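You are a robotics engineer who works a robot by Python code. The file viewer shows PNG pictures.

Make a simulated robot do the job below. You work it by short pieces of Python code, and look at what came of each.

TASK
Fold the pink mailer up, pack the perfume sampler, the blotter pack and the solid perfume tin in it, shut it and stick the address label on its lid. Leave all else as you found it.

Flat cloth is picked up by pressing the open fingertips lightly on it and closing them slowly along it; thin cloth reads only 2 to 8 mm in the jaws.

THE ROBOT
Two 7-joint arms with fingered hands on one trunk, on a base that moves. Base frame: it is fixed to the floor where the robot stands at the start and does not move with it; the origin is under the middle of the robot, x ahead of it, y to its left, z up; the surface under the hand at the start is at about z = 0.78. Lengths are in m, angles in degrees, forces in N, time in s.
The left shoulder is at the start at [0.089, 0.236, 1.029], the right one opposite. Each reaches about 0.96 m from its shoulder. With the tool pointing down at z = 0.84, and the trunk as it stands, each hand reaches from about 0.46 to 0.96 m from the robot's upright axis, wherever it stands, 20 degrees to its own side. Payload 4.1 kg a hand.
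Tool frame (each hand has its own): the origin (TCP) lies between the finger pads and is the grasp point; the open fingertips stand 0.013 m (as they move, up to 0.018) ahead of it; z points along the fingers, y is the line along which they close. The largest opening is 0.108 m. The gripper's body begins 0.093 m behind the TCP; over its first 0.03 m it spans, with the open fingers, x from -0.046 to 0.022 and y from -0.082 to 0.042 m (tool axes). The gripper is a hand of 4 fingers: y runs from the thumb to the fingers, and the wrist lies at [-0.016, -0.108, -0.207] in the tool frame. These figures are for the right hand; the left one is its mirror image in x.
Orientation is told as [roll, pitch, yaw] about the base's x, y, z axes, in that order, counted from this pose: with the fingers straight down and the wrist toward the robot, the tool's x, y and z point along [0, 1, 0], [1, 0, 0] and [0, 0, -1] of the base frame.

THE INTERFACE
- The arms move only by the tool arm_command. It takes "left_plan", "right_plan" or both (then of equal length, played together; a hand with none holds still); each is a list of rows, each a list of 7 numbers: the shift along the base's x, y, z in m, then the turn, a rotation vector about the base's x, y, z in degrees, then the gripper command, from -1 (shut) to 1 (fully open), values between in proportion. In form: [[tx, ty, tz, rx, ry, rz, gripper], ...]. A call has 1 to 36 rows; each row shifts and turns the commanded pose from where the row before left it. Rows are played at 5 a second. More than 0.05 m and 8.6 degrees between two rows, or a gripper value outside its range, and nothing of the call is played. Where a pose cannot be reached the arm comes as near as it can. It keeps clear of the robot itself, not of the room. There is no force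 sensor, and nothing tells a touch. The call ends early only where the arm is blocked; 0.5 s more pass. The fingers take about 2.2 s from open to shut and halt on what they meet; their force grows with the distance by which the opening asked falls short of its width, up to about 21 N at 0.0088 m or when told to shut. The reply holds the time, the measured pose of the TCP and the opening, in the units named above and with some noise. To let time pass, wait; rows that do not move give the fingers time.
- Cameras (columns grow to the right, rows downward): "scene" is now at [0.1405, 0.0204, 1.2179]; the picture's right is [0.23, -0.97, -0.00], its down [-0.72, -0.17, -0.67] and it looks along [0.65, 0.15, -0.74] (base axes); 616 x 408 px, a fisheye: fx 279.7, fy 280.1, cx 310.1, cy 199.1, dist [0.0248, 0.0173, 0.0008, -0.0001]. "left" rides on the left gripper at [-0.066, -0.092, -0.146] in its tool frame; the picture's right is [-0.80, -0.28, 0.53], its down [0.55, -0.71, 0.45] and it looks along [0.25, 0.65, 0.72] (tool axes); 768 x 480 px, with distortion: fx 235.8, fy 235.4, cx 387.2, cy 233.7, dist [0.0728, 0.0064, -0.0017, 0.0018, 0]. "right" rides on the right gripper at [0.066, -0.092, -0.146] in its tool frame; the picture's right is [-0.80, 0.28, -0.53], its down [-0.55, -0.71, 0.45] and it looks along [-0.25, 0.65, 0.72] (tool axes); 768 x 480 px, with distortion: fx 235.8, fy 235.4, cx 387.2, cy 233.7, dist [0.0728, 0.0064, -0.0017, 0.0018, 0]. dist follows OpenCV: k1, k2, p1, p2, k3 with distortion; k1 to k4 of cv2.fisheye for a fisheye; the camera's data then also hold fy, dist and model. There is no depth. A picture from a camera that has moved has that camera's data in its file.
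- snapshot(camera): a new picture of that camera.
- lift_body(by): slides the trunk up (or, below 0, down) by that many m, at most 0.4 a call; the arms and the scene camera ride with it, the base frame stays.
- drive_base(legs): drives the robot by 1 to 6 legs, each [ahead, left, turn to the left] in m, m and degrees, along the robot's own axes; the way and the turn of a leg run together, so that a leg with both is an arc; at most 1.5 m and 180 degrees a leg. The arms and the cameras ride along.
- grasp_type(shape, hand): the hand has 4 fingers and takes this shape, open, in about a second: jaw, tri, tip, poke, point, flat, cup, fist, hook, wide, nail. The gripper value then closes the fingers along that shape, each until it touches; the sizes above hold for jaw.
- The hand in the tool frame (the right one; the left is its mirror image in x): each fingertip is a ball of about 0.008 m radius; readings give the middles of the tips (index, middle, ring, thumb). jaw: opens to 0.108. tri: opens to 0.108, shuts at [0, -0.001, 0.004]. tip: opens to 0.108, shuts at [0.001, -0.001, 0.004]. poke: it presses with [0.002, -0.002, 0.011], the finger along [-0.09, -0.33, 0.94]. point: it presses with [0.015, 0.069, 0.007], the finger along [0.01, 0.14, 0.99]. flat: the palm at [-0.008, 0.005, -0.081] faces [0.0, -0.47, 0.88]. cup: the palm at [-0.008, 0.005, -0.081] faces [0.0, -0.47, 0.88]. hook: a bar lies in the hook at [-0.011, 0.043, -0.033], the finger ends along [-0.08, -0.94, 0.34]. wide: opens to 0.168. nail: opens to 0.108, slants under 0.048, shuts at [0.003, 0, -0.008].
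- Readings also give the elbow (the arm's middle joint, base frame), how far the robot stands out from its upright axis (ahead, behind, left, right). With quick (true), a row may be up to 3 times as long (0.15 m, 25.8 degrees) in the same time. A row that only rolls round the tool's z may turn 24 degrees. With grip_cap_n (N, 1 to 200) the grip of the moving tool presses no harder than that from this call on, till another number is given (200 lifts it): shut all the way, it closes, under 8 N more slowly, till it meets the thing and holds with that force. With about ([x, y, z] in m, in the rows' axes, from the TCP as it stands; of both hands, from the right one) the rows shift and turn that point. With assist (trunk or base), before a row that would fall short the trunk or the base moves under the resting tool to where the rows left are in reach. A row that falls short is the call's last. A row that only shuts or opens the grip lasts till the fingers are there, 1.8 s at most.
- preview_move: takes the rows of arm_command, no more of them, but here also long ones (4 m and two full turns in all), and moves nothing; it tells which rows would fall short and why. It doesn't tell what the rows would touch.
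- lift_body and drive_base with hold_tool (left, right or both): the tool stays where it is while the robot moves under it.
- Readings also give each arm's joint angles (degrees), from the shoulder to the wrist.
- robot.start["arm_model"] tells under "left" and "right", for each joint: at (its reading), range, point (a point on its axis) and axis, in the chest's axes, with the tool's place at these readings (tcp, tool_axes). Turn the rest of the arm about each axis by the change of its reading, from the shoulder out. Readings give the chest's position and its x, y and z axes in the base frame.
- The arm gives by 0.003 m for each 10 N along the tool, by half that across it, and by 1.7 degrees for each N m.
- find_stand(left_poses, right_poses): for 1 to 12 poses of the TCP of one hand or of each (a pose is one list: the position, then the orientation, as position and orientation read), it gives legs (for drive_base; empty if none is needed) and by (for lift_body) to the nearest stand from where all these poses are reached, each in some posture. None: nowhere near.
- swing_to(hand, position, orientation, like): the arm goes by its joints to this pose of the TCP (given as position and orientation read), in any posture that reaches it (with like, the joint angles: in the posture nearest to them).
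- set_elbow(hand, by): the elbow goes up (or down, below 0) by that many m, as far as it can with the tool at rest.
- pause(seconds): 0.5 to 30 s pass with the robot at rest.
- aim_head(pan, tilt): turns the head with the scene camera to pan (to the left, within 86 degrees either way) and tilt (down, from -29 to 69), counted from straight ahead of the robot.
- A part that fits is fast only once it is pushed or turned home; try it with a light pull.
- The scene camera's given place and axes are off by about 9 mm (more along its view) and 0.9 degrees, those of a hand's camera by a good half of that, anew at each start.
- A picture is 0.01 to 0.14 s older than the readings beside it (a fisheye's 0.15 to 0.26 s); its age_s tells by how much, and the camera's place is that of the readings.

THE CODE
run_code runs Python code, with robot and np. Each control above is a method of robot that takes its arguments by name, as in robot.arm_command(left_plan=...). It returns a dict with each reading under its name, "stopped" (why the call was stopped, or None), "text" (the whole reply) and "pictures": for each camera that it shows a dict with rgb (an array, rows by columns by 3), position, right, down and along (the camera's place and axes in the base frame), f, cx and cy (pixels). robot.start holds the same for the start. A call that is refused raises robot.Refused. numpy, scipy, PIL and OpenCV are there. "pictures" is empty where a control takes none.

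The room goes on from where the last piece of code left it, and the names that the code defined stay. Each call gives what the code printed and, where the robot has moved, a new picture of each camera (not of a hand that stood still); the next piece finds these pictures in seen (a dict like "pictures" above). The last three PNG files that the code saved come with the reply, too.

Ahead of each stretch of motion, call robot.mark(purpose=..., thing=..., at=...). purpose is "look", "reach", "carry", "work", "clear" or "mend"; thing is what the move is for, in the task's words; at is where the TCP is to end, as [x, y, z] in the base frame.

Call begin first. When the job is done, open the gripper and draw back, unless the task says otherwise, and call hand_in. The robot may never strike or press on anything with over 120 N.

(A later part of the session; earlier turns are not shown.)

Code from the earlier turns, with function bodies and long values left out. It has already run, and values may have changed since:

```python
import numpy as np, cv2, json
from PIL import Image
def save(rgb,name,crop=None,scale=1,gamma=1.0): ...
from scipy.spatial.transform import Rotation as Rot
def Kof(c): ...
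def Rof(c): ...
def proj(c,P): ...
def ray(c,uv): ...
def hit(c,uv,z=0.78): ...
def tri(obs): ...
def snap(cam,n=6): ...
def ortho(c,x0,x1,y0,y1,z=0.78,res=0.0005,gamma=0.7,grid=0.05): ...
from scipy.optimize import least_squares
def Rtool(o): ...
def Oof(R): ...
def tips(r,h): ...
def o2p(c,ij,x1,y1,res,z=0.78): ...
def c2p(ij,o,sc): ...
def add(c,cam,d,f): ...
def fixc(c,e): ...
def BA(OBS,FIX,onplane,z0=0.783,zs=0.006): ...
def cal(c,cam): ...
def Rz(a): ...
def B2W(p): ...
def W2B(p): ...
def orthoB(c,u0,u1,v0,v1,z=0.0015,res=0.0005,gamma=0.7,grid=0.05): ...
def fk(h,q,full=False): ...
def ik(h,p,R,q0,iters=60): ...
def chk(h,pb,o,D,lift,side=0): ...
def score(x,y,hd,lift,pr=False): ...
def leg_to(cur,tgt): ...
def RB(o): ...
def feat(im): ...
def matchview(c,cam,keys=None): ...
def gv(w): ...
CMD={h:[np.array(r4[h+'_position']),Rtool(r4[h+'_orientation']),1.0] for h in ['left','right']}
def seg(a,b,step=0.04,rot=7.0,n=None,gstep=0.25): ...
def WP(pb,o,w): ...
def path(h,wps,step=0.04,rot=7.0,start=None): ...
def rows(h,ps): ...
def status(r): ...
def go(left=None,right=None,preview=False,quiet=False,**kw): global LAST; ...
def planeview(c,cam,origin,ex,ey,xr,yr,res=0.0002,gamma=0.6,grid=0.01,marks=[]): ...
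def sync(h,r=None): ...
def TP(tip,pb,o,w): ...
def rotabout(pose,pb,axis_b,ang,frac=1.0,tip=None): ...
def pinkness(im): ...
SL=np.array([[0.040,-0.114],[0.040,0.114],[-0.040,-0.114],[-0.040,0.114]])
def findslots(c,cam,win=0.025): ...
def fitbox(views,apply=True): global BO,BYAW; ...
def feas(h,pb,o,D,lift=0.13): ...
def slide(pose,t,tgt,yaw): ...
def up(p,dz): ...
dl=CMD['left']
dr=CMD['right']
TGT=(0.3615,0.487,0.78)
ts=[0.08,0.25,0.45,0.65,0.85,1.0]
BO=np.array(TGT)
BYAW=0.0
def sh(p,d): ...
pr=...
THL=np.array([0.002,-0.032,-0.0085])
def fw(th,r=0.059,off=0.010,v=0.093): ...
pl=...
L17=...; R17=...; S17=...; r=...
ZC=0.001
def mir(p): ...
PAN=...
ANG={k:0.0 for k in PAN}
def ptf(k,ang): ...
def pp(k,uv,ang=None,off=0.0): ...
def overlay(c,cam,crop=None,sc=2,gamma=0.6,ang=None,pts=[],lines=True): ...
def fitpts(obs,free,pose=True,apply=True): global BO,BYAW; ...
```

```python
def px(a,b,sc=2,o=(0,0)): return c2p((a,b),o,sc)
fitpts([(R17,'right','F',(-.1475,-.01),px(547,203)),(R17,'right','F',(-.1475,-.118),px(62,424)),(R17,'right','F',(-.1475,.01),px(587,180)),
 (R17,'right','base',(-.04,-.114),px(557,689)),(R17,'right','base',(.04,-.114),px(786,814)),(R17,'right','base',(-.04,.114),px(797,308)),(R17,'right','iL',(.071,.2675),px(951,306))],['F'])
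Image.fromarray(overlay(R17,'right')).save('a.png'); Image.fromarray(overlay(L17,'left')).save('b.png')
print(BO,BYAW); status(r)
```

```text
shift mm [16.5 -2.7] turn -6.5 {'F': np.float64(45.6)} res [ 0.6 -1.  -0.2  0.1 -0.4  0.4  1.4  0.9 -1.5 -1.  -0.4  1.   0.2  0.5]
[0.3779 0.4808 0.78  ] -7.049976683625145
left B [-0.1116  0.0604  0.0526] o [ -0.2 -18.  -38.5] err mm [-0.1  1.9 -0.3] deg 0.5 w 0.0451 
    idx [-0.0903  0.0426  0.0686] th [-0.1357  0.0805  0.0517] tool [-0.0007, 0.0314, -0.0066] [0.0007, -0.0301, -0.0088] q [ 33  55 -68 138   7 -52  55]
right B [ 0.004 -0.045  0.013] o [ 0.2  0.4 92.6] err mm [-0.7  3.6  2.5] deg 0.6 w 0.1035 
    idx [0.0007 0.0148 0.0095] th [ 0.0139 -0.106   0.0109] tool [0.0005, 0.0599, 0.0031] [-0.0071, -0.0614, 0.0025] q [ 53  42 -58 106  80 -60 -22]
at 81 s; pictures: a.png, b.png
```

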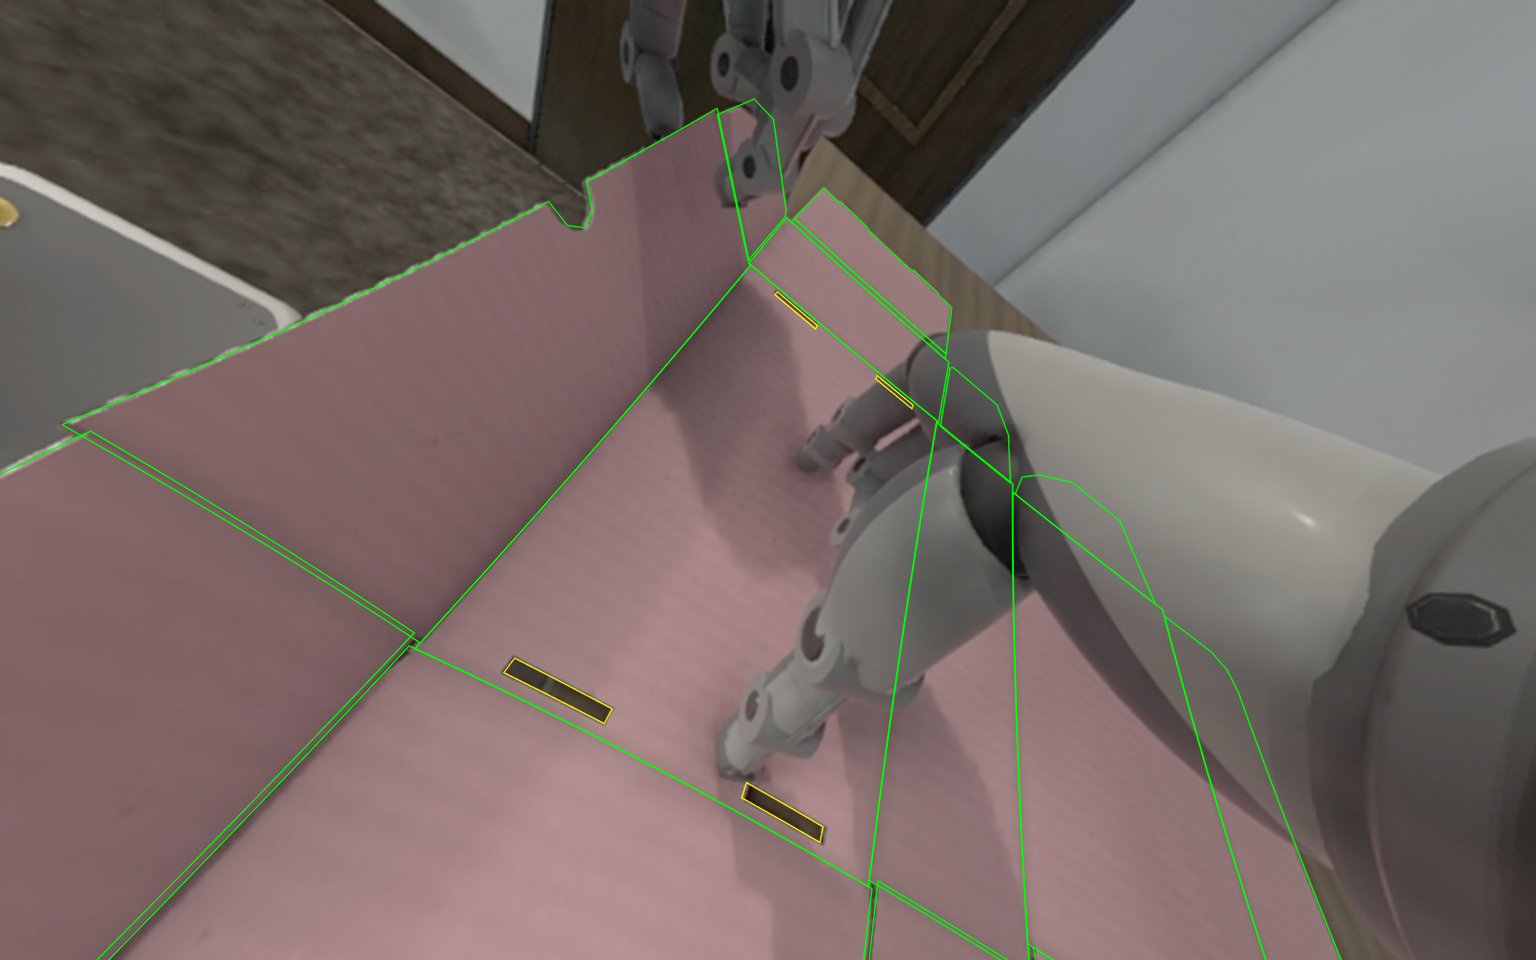

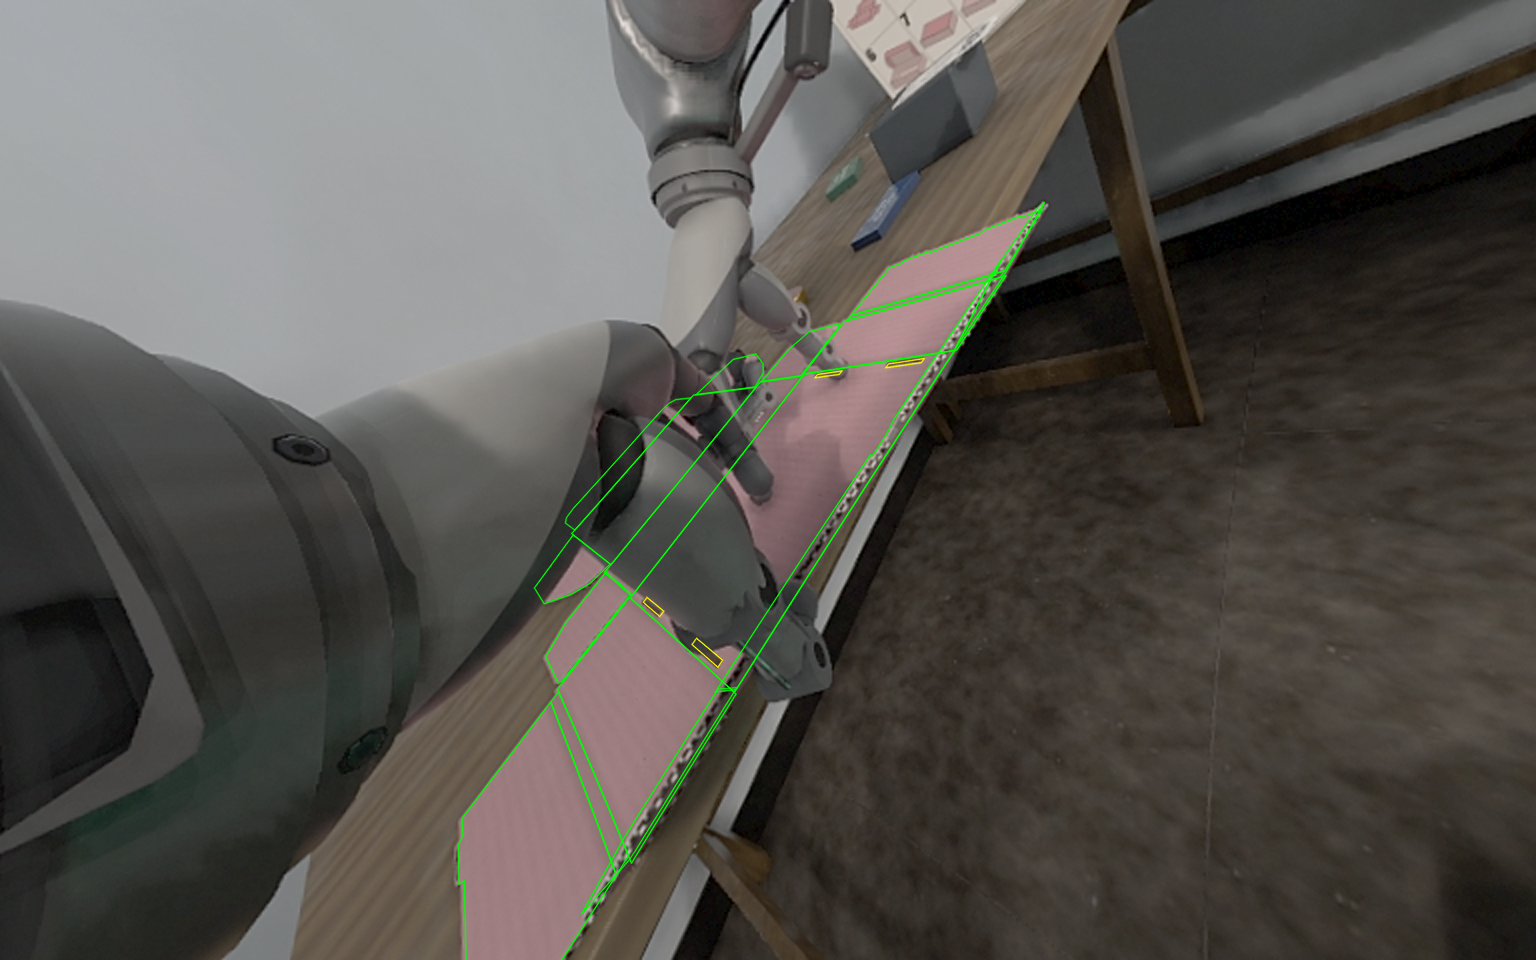

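```python
IXR7=np.array([0.0001,0.0416,0.004])
hold=TP(IXR7,(0.03,-0.005,0.0062),(0,1.5,90),0.07)
pr=path('right',[up(CMD['right'],0.012)+[dict(n=1)],up(hold,0.016)+[dict(n=4)],up(hold,0.012)+[dict(n=2)],hold+[dict(n=3)]])
pl=path('left',[TP(THL,(-0.155,0.08,0.035),(0,-28,-42),0.046)+[dict(n=3)],TP(THL,(-0.150,0.065,0.008),(0,-35,-42),0.046)+[dict(n=3)]])
robot.mark(purpose="mend",thing="front wall of the pink mailer",at=pl[-1][0].tolist())
r=go(pl,pr)
R18=snap('right',3);L18=snap('left',3)
fitbox([(R18,'right')])
Image.fromarray(overlay(R18,'right')).save('a.png')
```

```text
left B [-0.1291  0.0434  0.0187] o [ -0.4 -34.4 -41.9] err mm [-0.8  0.7 -0.7] deg 0.7 w 0.047 
    idx [-0.113   0.0282  0.0419] th [-0.1515  0.0663  0.0079] tool [-0.0007, 0.0314, -0.0066] [0.002, -0.0325, -0.0092] q [ 13  49 -59 129 -15 -28  52]
right B [ 0.0318 -0.0427  0.0158] o [ 0.3  1.5 90.5] err mm [1.7 3.8 4.5] deg 0.6 w 0.0699 
    idx [0.0314 0.     0.0121] th [ 0.0384 -0.0854  0.0153] tool [0.0, 0.0428, 0.0026] [-0.0062, -0.0428, 0.0016] q [ 55  40 -58 101  81 -61 -23]
[(0, [0.0411, -0.1144]), (1, [0.0393, 0.115]), (2, [-0.0404, -0.1145]), (3, [-0.0408, 0.1151])]
shift [-0.0002  0.0003] turn 0.25 res 0.001
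BO [0.3778 0.4812 0.78  ] BYAW -6.803969887145431
at 83 s; pictures: scene, right, left, a.png
```

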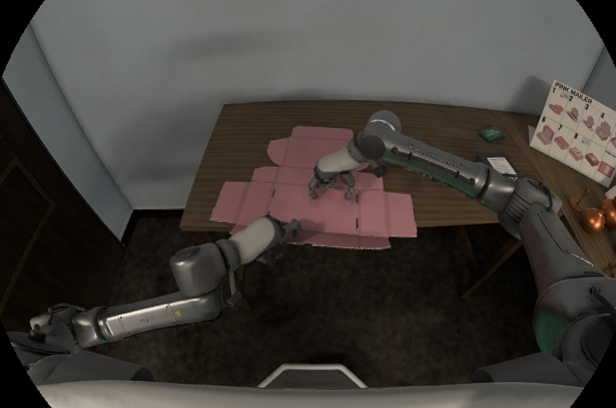

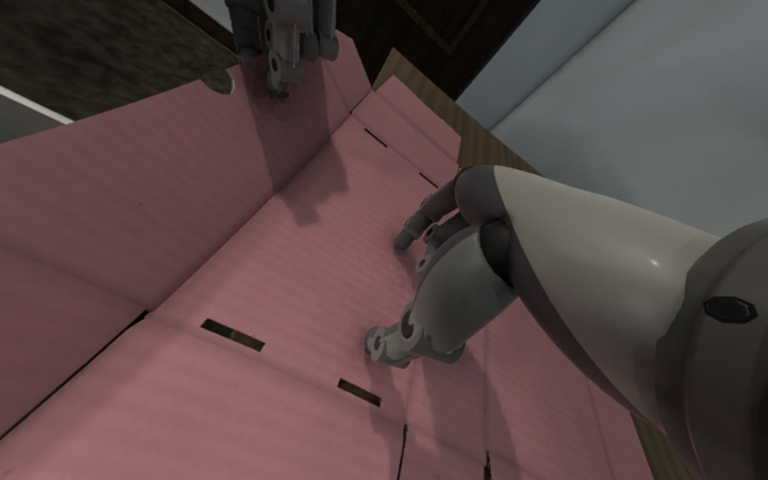

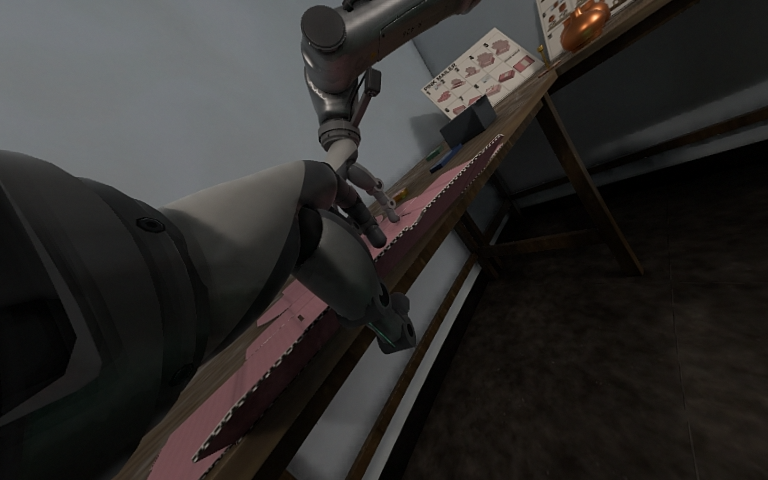

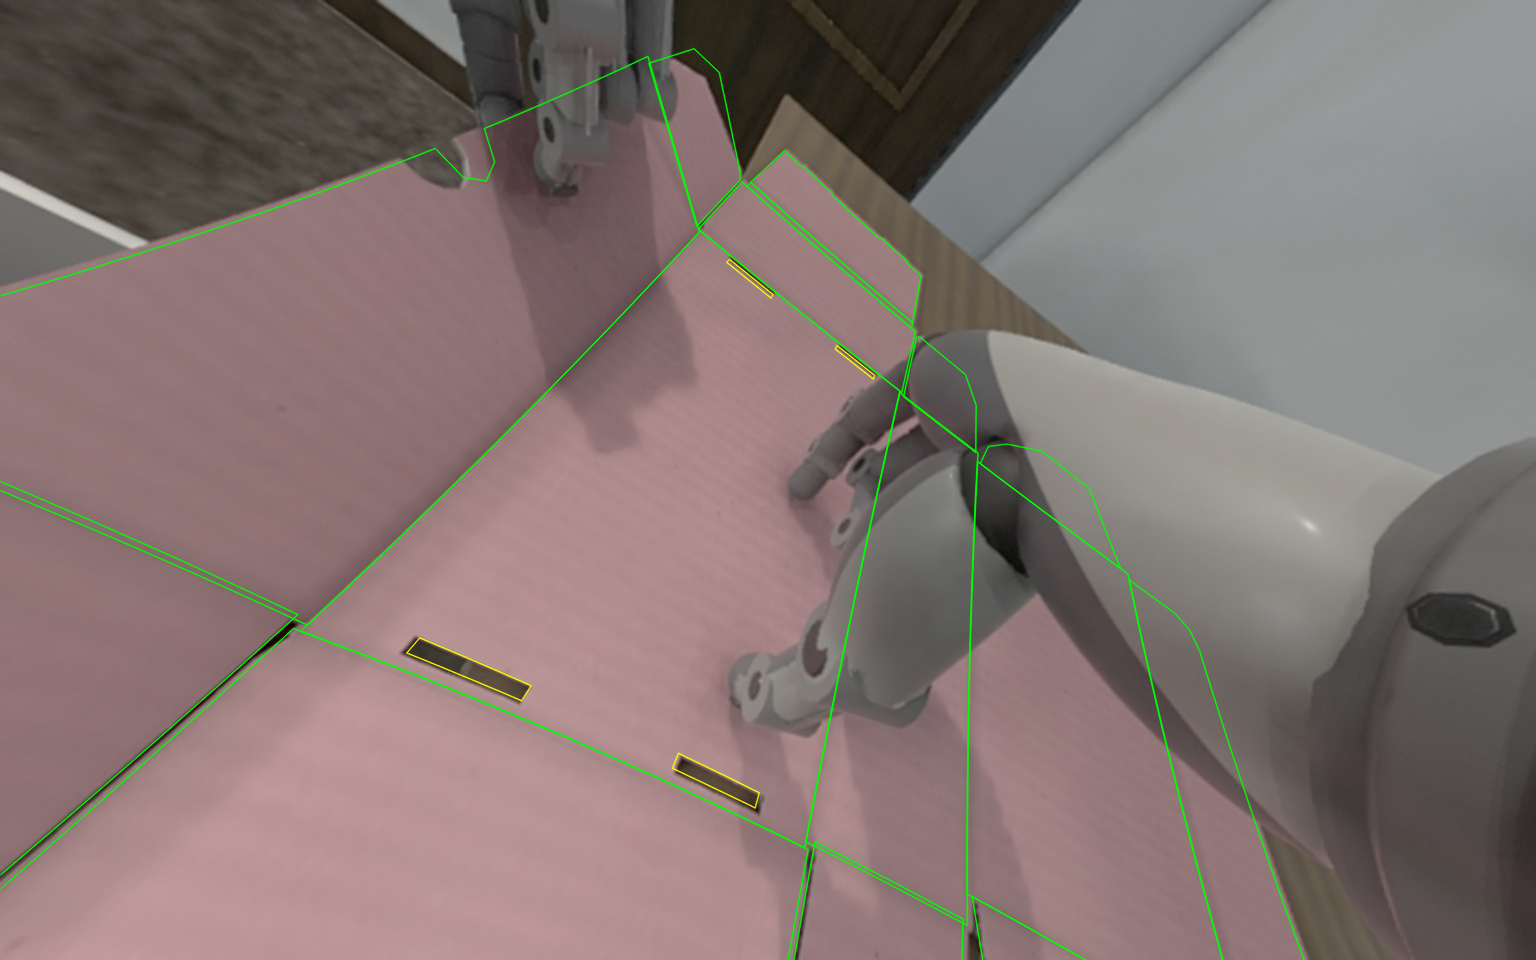

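```python
pl=[]
for th in [18,30,42,54,66,78,90,102,114,126,136,144,150,150,150,150,140,126,112,98,86,74]:
    pl.append(TP(THL,fw(th,0.055,0.010,0.068+0.012*min(th,120)/120),(0,-35+min(th,120)*0.125,-42-min(th,120)/15),0.046))
r=go(pl,preview=True)
if 'would fall short' not in r['text']:
    robot.mark(purpose="work",thing="front wall of the pink mailer",at=pl[-1][0].tolist())
    r=go(pl)
    R19=snap('right',3);L19=snap('left',3)
    fitbox([(R19,'right')]); ANG['F']=80
    Image.fromarray(overlay(R19,'right')).save('a.png')
```

```text
22 rows; every row is in reach
left fingertips at the last pose, as now bent (base frame): [[0.318, 0.521, 0.856], [0.296, 0.568, 0.881], [0.305, 0.584, 0.887], [0.285, 0.569, 0.831]]
left B [-0.0824  0.0501  0.0562] o [ -0.2 -25.4 -47. ] err mm [-1.8 -0.2 -1.2] deg 0.4 w 0.0472 
    idx [-0.0655  0.031   0.0756] th [-0.1029  0.0747  0.0516] tool [-0.0007, 0.0314, -0.0066] [0.0017, -0.0309, -0.0096] q [ 35  57 -68 131   7 -33  52]
right B [ 0.0323 -0.0432  0.016 ] o [ 0.3  1.2 90.2] err mm [2.2 3.8 4.7] deg 0.6 w 0.0701 
    idx [ 0.0317 -0.0016  0.0127] th [ 0.0357 -0.0863  0.0148] tool [0.0004, 0.0416, 0.0024] [-0.0033, -0.0431, 0.0021] q [ 55  40 -58 101  80 -61 -23]
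[]
too few
at 89 s; pictures: scene, left, a.png
```

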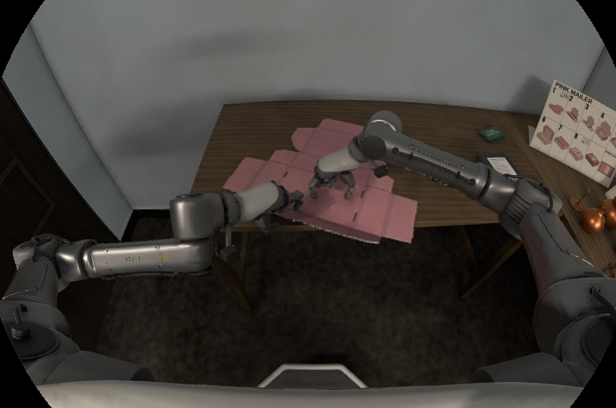

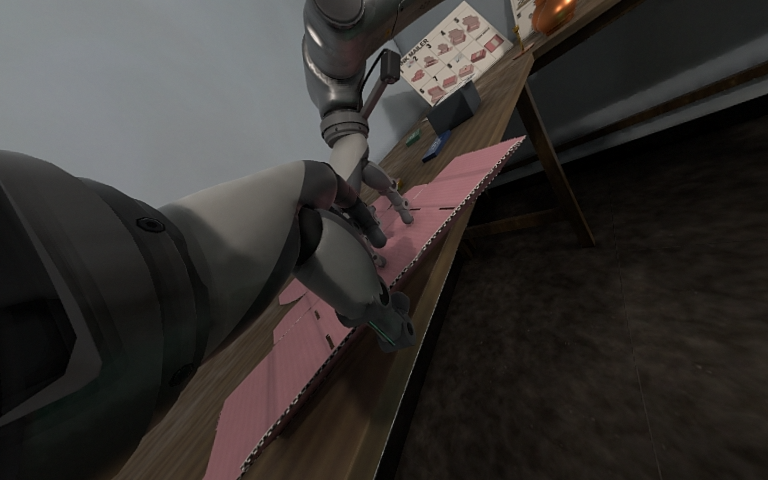

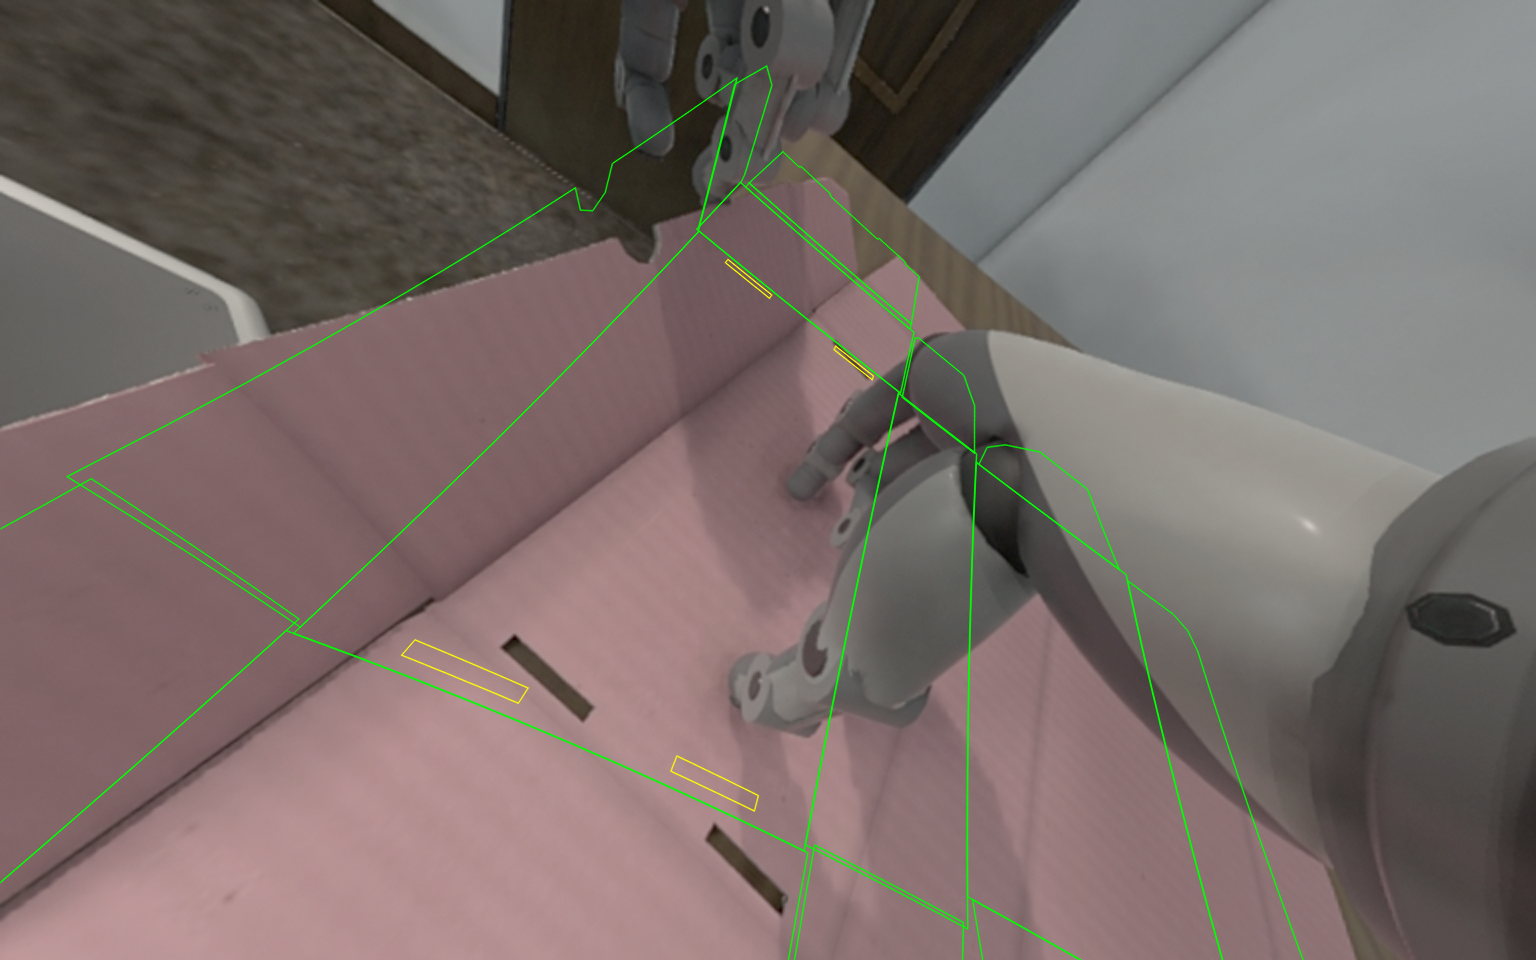

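```python
fitpts([(R19,'right','F',(-.1475,-.01),px(617,239)),(R19,'right','F',(-.1475,-.118),px(200,355)),(R19,'right','F',(-.1475,.01),px(654,227)),
 (R19,'right','base',(-.04,-.114),px(547,677)),(R19,'right','base',(.04,-.114),px(747,869)),(R19,'right','base',(-.078,.118),px(813,312))],['F'])
S19=snap('scene',4)
Image.fromarray(overlay(R19,'right')).save('a.png'); Image.fromarray(overlay(S19,'scene',(180,100,460,280),5)).save('b.png')
print(BO,BYAW); status(r)
```

```text
shift mm [ 46.2 -14. ] turn -15.0 {'F': np.float64(37.8)} res [-0.2 -0.   0.   0.3  0.1 -0.   1.2  1.1 -2.  -1.3 -0.7  1.5]
[0.424  0.4672 0.78  ] -21.807100970777967
left B [-0.1406  0.0229  0.0562] o [ -0.2 -25.4 -32. ] err mm [-1.7 -0.6 -1.2] deg 0.4 w 0.0472 
    idx [-0.1193  0.0088  0.0756] th [-0.1669  0.0413  0.0516] tool [-0.0007, 0.0314, -0.0066] [0.0017, -0.0309, -0.0096] q [ 35  57 -68 131   7 -33  52]
right B [-0.0057 -0.0375  0.016 ] o [  0.3   1.2 105.2] err mm [1.2 4.2 4.7] deg 0.6 w 0.0701 
    idx [-0.017   0.0024  0.0127] th [ 0.0087 -0.0783  0.0148] tool [0.0004, 0.0416, 0.0024] [-0.0033, -0.0431, 0.0021] q [ 55  40 -58 101  80 -61 -23]
at 89 s; pictures: a.png, b.png
```

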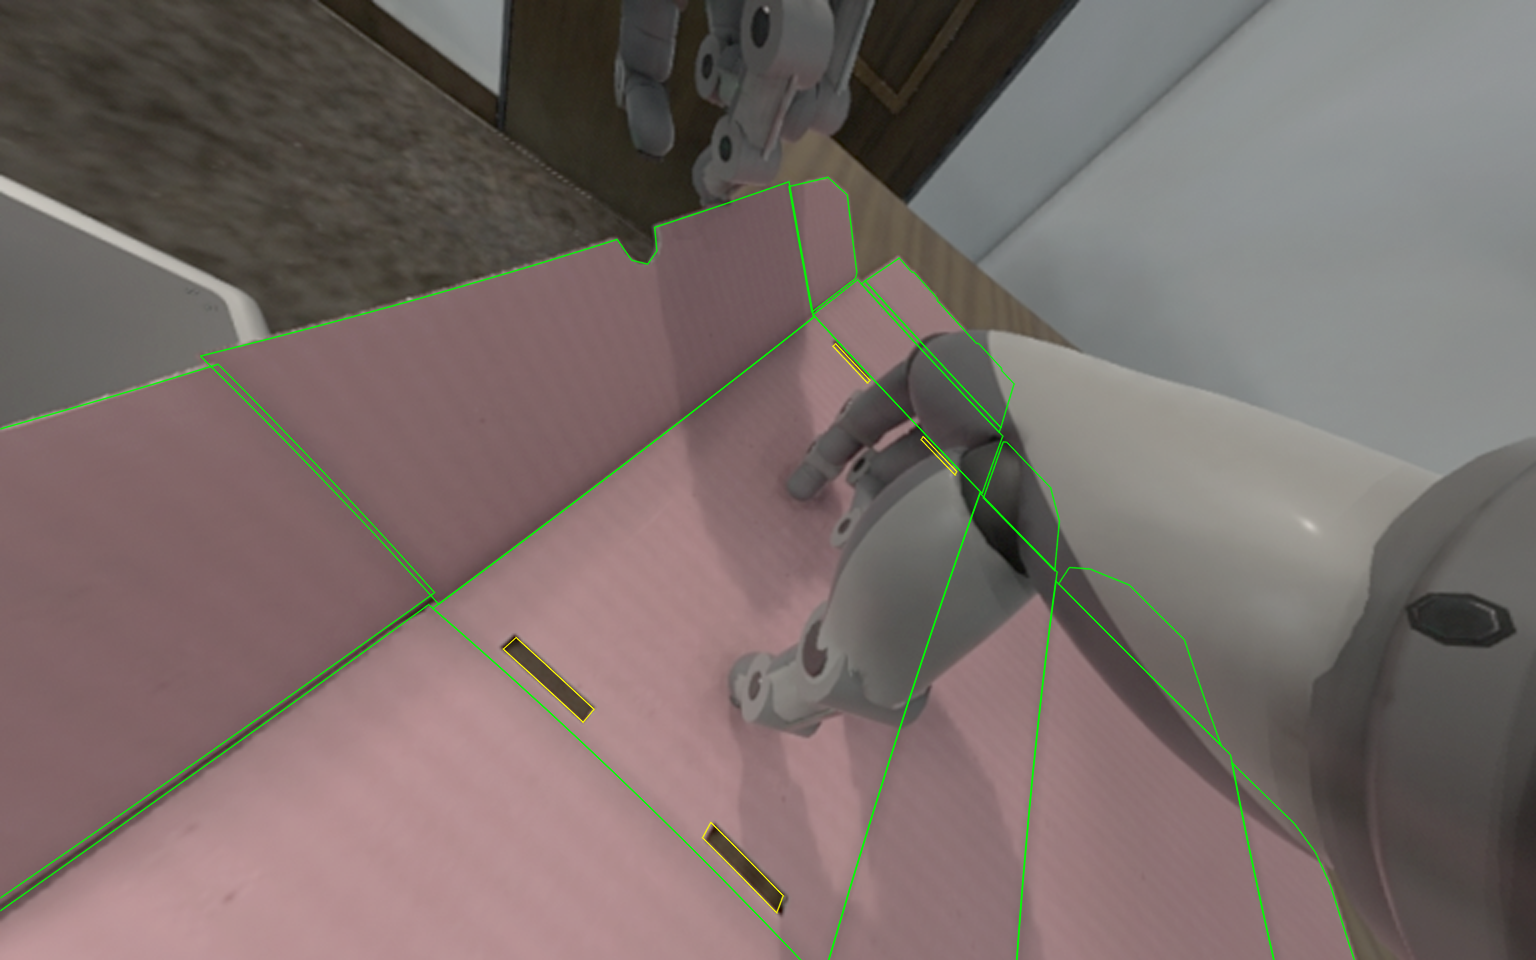

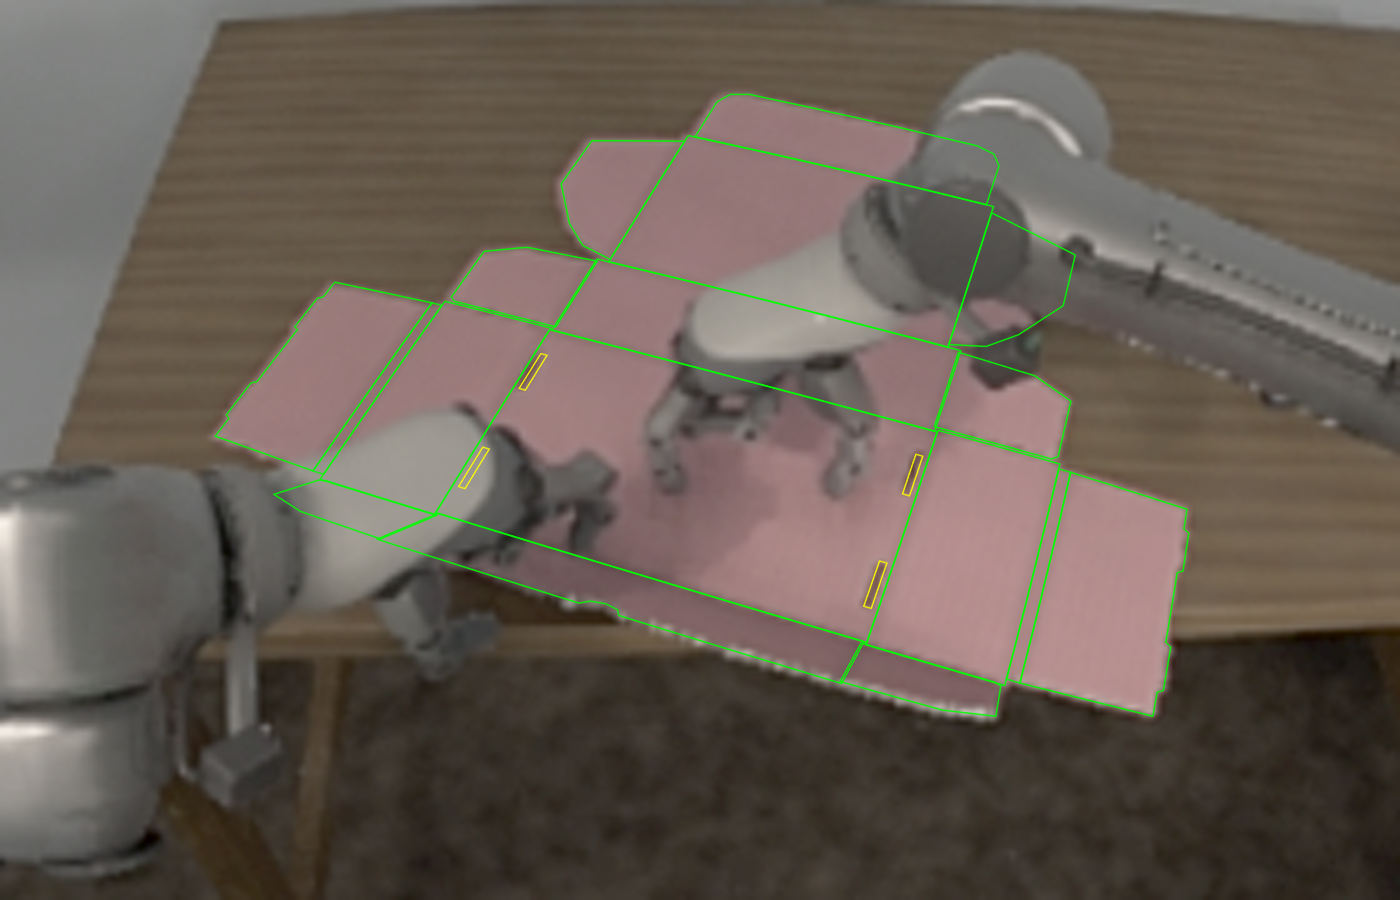

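```python
IXR=np.array([0.0,0.061,0.004]); THR=np.array([-0.0068,-0.061,0.002])
hold=TP(IXR,(-0.047,0.02,0.0052),(48,1.5,87),0.108)
print(W2B(hold[0]+hold[1]@THR))
pr=path('right',[up(CMD['right'],0.015)+[dict(n=1)],sh(hold,(0.008,0,0.02))+[dict(n=8)],sh(hold,(0.002,0,0.01))+[dict(n=2)],hold+[dict(n=2)]])
pl=path('left',[WP((-0.215,0.02,0.06),(0,-40,-25),0.108)+[dict(n=6)]])
r=go(pl,pr,preview=True)
if 'would fall short' not in r['text']:
    robot.mark(purpose="mend",thing="front wall of the pink mailer",at=pr[-1][0].tolist())
    r=go(pl,pr)
    r=robot.grasp_type(shape='point',hand='left'); LAST=r; print(r['left_fingertips'],r['left_grip_width']); status(r)
    R20=snap('right',3);L20=snap('left',3)
```

```text
[-0.0474 -0.1022  0.0047]
13 rows; every row is in reach
left fingertips at the last pose, as now bent (base frame): [[0.244, 0.552, 0.864], [0.214, 0.599, 0.875], [0.22, 0.618, 0.88], [0.212, 0.589, 0.826]]
right fingertips at the last pose, as now bent (base frame): [[0.381, 0.489, 0.787], [0.405, 0.429, 0.817], [0.419, 0.418, 0.81], [0.349, 0.41, 0.787]]
left B [-0.2155  0.0208  0.06  ] o [ -0.3 -39.6 -24.6] err mm [-0.5  0.8 -0. ] deg 0.5 w 0.1058 
    idx [-0.1712  0.0001  0.0947] th [-0.2542  0.0465  0.0191] tool [-0.0003, 0.0598, 0.0045] [0.0073, -0.0614, 0.0022] q [  5  52 -53 135 -22 -26  57]
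right B [-0.0468 -0.0376  0.0144] o [48.   2.4 87.8] err mm [0.5 3.4 4.9] deg 1.2 w 0.1036 
    idx [-0.0467  0.0227  0.0096] th [-0.0456 -0.1001  0.0096] tool [-0.0002, 0.0604, 0.0032] [-0.0079, -0.0622, 0.0023] q [ 53  33 -50  75 114 -74 -13]
[[-0.0144, 0.0722, -0.0019], [0.0111, -0.0088, -0.0538], [0.0273, -0.0116, -0.0607], [-0.0111, 0.0374, -0.0284]] 0.0
left B [-0.2158  0.0203  0.0596] o [ -0.3 -39.6 -24.6] err mm [-0.8  0.3 -0.4] deg 0.5 w 0.0 
    idx [-0.1723 -0.0154  0.1071] th [-0.2106  0.0059  0.1054] tool [-0.0144, 0.0722, -0.0019] [-0.0111, 0.0374, -0.0284] q [  4  52 -53 135 -22 -26  57]
right B [-0.047  -0.0375  0.0151] o [48.   2.6 87.9] err mm [0.2 3.5 5.6] deg 1.4 w 0.1004 
    idx [-0.049   0.0222  0.0107] th [-0.0457 -0.1     0.0105] tool [0.0015, 0.0597, 0.0042] [-0.0079, -0.0622, 0.0023] q [ 54  33 -50  75 114 -74 -13]
at 94 s; pictures: scene, right, left
```

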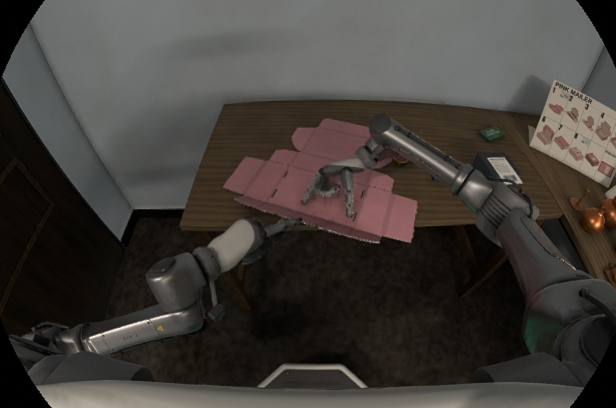

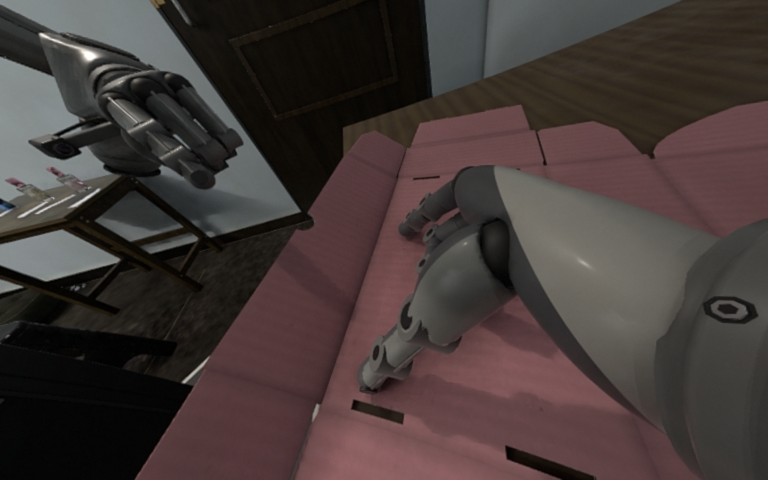

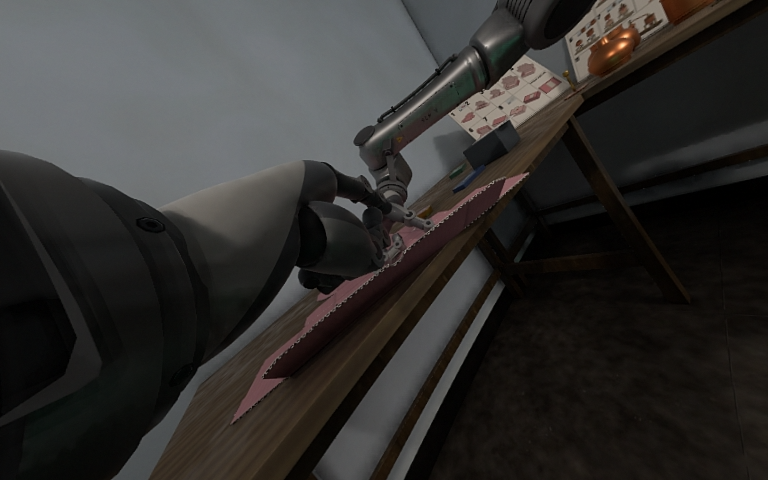

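```python
PTL=np.array([-0.0144,0.0722,-0.0019])
def pf(th,r=0.056): return TP(PTL,fw(th,r,0.009,-0.03),(0,-36,-22),0.108)
pl=path('left',[TP(PTL,(-0.16,-0.03,0.035),(0,-38,-22),0.108)+[dict(n=3)],TP(PTL,(-0.145,-0.03,0.018),(0,-36,-22),0.108)+[dict(n=1)]])+[pf(t) for t in (28,40,52,64,76,88,98,105)]
r=go(pl,preview=True)
if 'would fall short' not in r['text']:
    robot.mark(purpose="work",thing="front wall of the pink mailer",at=pl[-1][0].tolist())
    r=go(pl)
    R21=snap('right',3);L21=snap('left',3); ANG['F']=105
    Image.fromarray(overlay(R21,'right')).save('a.png')
```

```text
12 rows; every row is in reach
left fingertips at the last pose, as now bent (base frame): [[0.344, 0.468, 0.832], [0.294, 0.552, 0.832], [0.299, 0.569, 0.838], [0.316, 0.5, 0.837]]
left B [-0.1201  0.0056  0.0141] o [ -0.1 -35.8 -22.1] err mm [-1.7  0.7  0.7] deg 0.3 w 0.1037 
    idx [-0.0747 -0.0288  0.0541] th [-0.1141 -0.009   0.057 ] tool [-0.0147, 0.068, -0.0002] [-0.0113, 0.0341, -0.0283] q [ 17  42 -58 121 -16 -30  55]
right B [-0.0477 -0.037   0.0152] o [48.1  2.  87.9] err mm [-0.4  4.   5.7] deg 1.0 w 0.1016 
    idx [-0.0496  0.0173  0.0093] th [-0.0464 -0.0995  0.01  ] tool [-0.0003, 0.0543, 0.0056] [-0.0079, -0.0622, 0.0023] q [ 53  33 -50  75 114 -74 -13]
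at 97 s; pictures: scene, left, a.png
```

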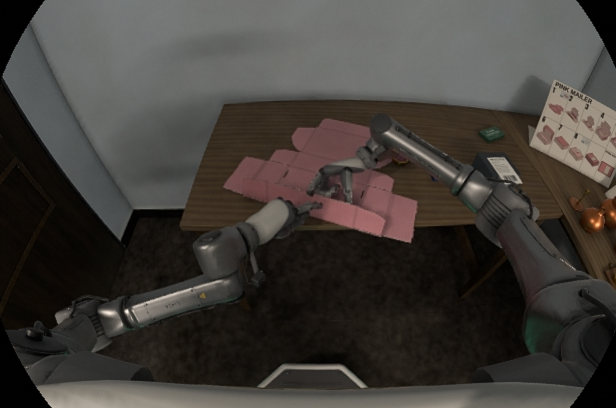

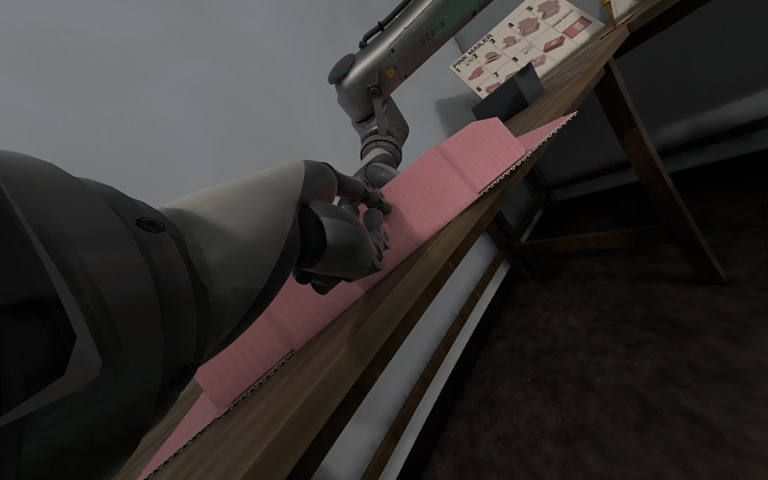

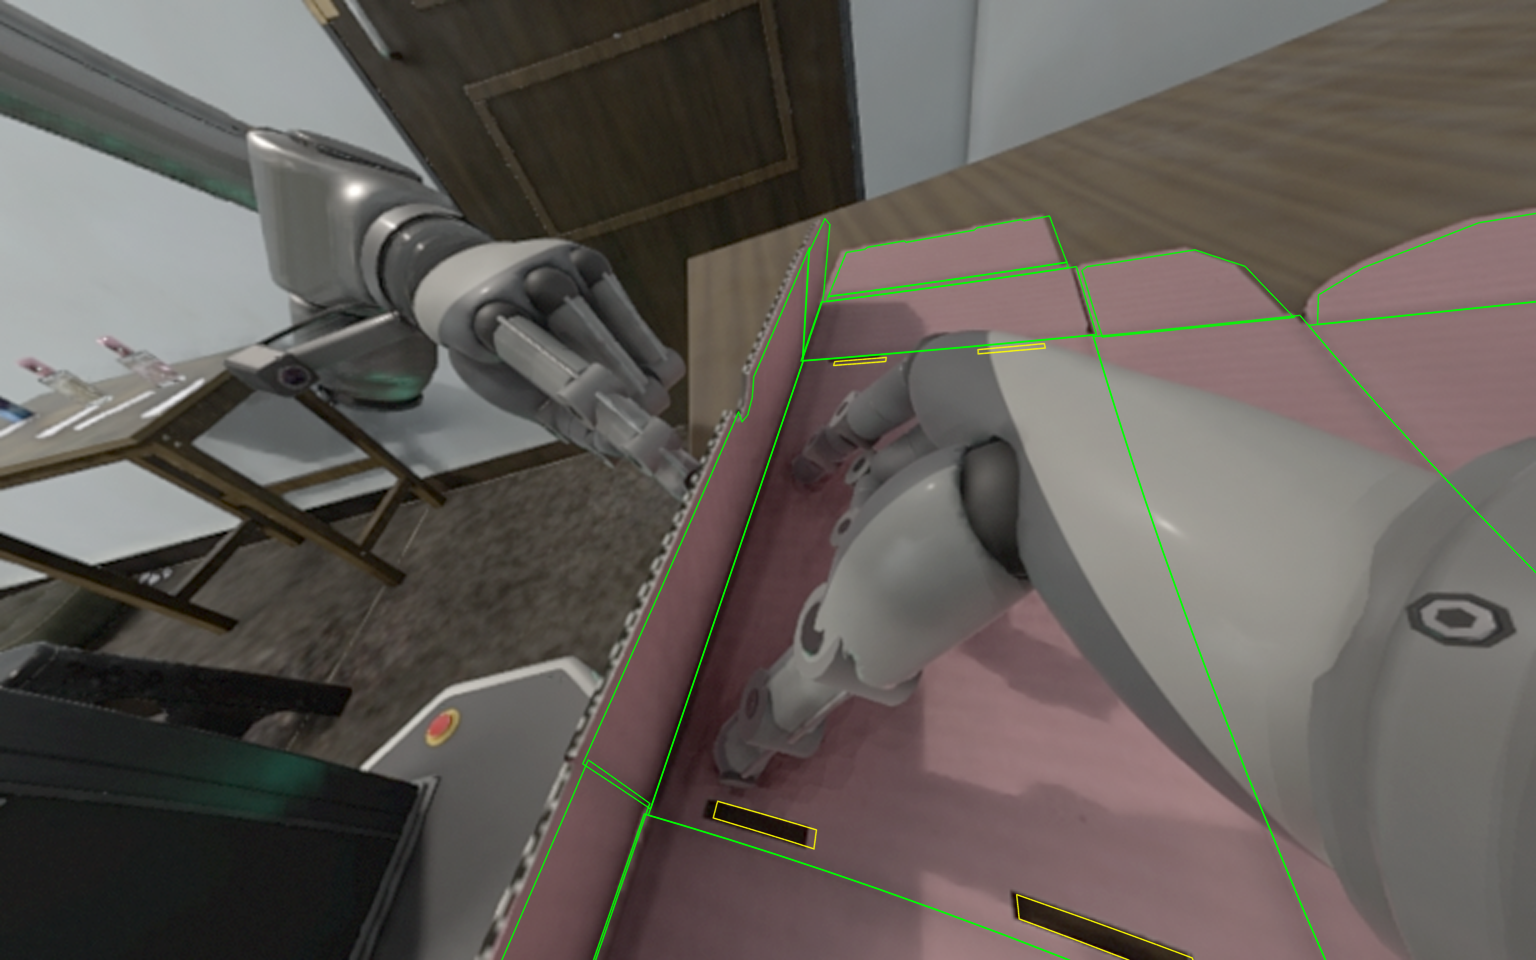

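```python
pl=[pf(t) for t in (114,123,131,137,141,141,141)]
robot.mark(purpose="work",thing="front wall of the pink mailer",at=pl[-1][0].tolist())
r=go(pl)
R22=snap('right',2); ANG['F']=135
Image.fromarray(overlay(R22,'right')).save('a.png')
pl=[pf(t) for t in (130,115,100,85,70,58)]
r=go(pl)
R23=snap('right',3); ANG['F']=85
Image.fromarray(overlay(R23,'right')).save('b.png')
```

```text
left B [-0.0894  0.0044  0.0032] o [ -0.4 -36.8 -22. ] err mm [-3.  -0.4  3.9] deg 0.9 w 0.0002 
    idx [-0.044  -0.0308  0.0455] th [-0.084  -0.0098  0.0464] tool [-0.0156, 0.0696, -0.0007] [-0.0113, 0.0341, -0.0283] q [ 19  38 -57 114 -15 -27  55]
right B [-0.0474 -0.0372  0.0154] o [48.2  2.  87.9] err mm [-0.1  3.8  5.9] deg 1.0 w 0.1001 
    idx [-0.0488  0.0165  0.0101] th [-0.0461 -0.0997  0.0102] tool [-0.0003, 0.0537, 0.0048] [-0.0079, -0.0622, 0.0023] q [ 53  32 -50  75 114 -74 -13]
left B [-0.1642  0.0056 -0.0017] o [ -0.3 -35.8 -21.8] err mm [-2.7  0.8 -1.4] deg 0.3 w 0.1037 
    idx [-0.1195 -0.0292  0.0379] th [-0.1581 -0.0089  0.0412] tool [-0.0157, 0.0673, -0.0002] [-0.0113, 0.0341, -0.0283] q [ 10  43 -57 124 -21 -29  55]
right B [-0.0473 -0.037   0.0154] o [47.9  2.  87.8] err mm [-0.1  3.9  5.9] deg 1.0 w 0.0979 
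    idx [-0.0486  0.0166  0.0101] th [-0.0451 -0.099   0.0107] tool [-0.0003, 0.0537, 0.0048] [-0.0081, -0.0616, 0.0012] q [ 53  33 -50  75 114 -74 -13]
at 103 s; pictures: scene, right, left, a.png, b.png
```

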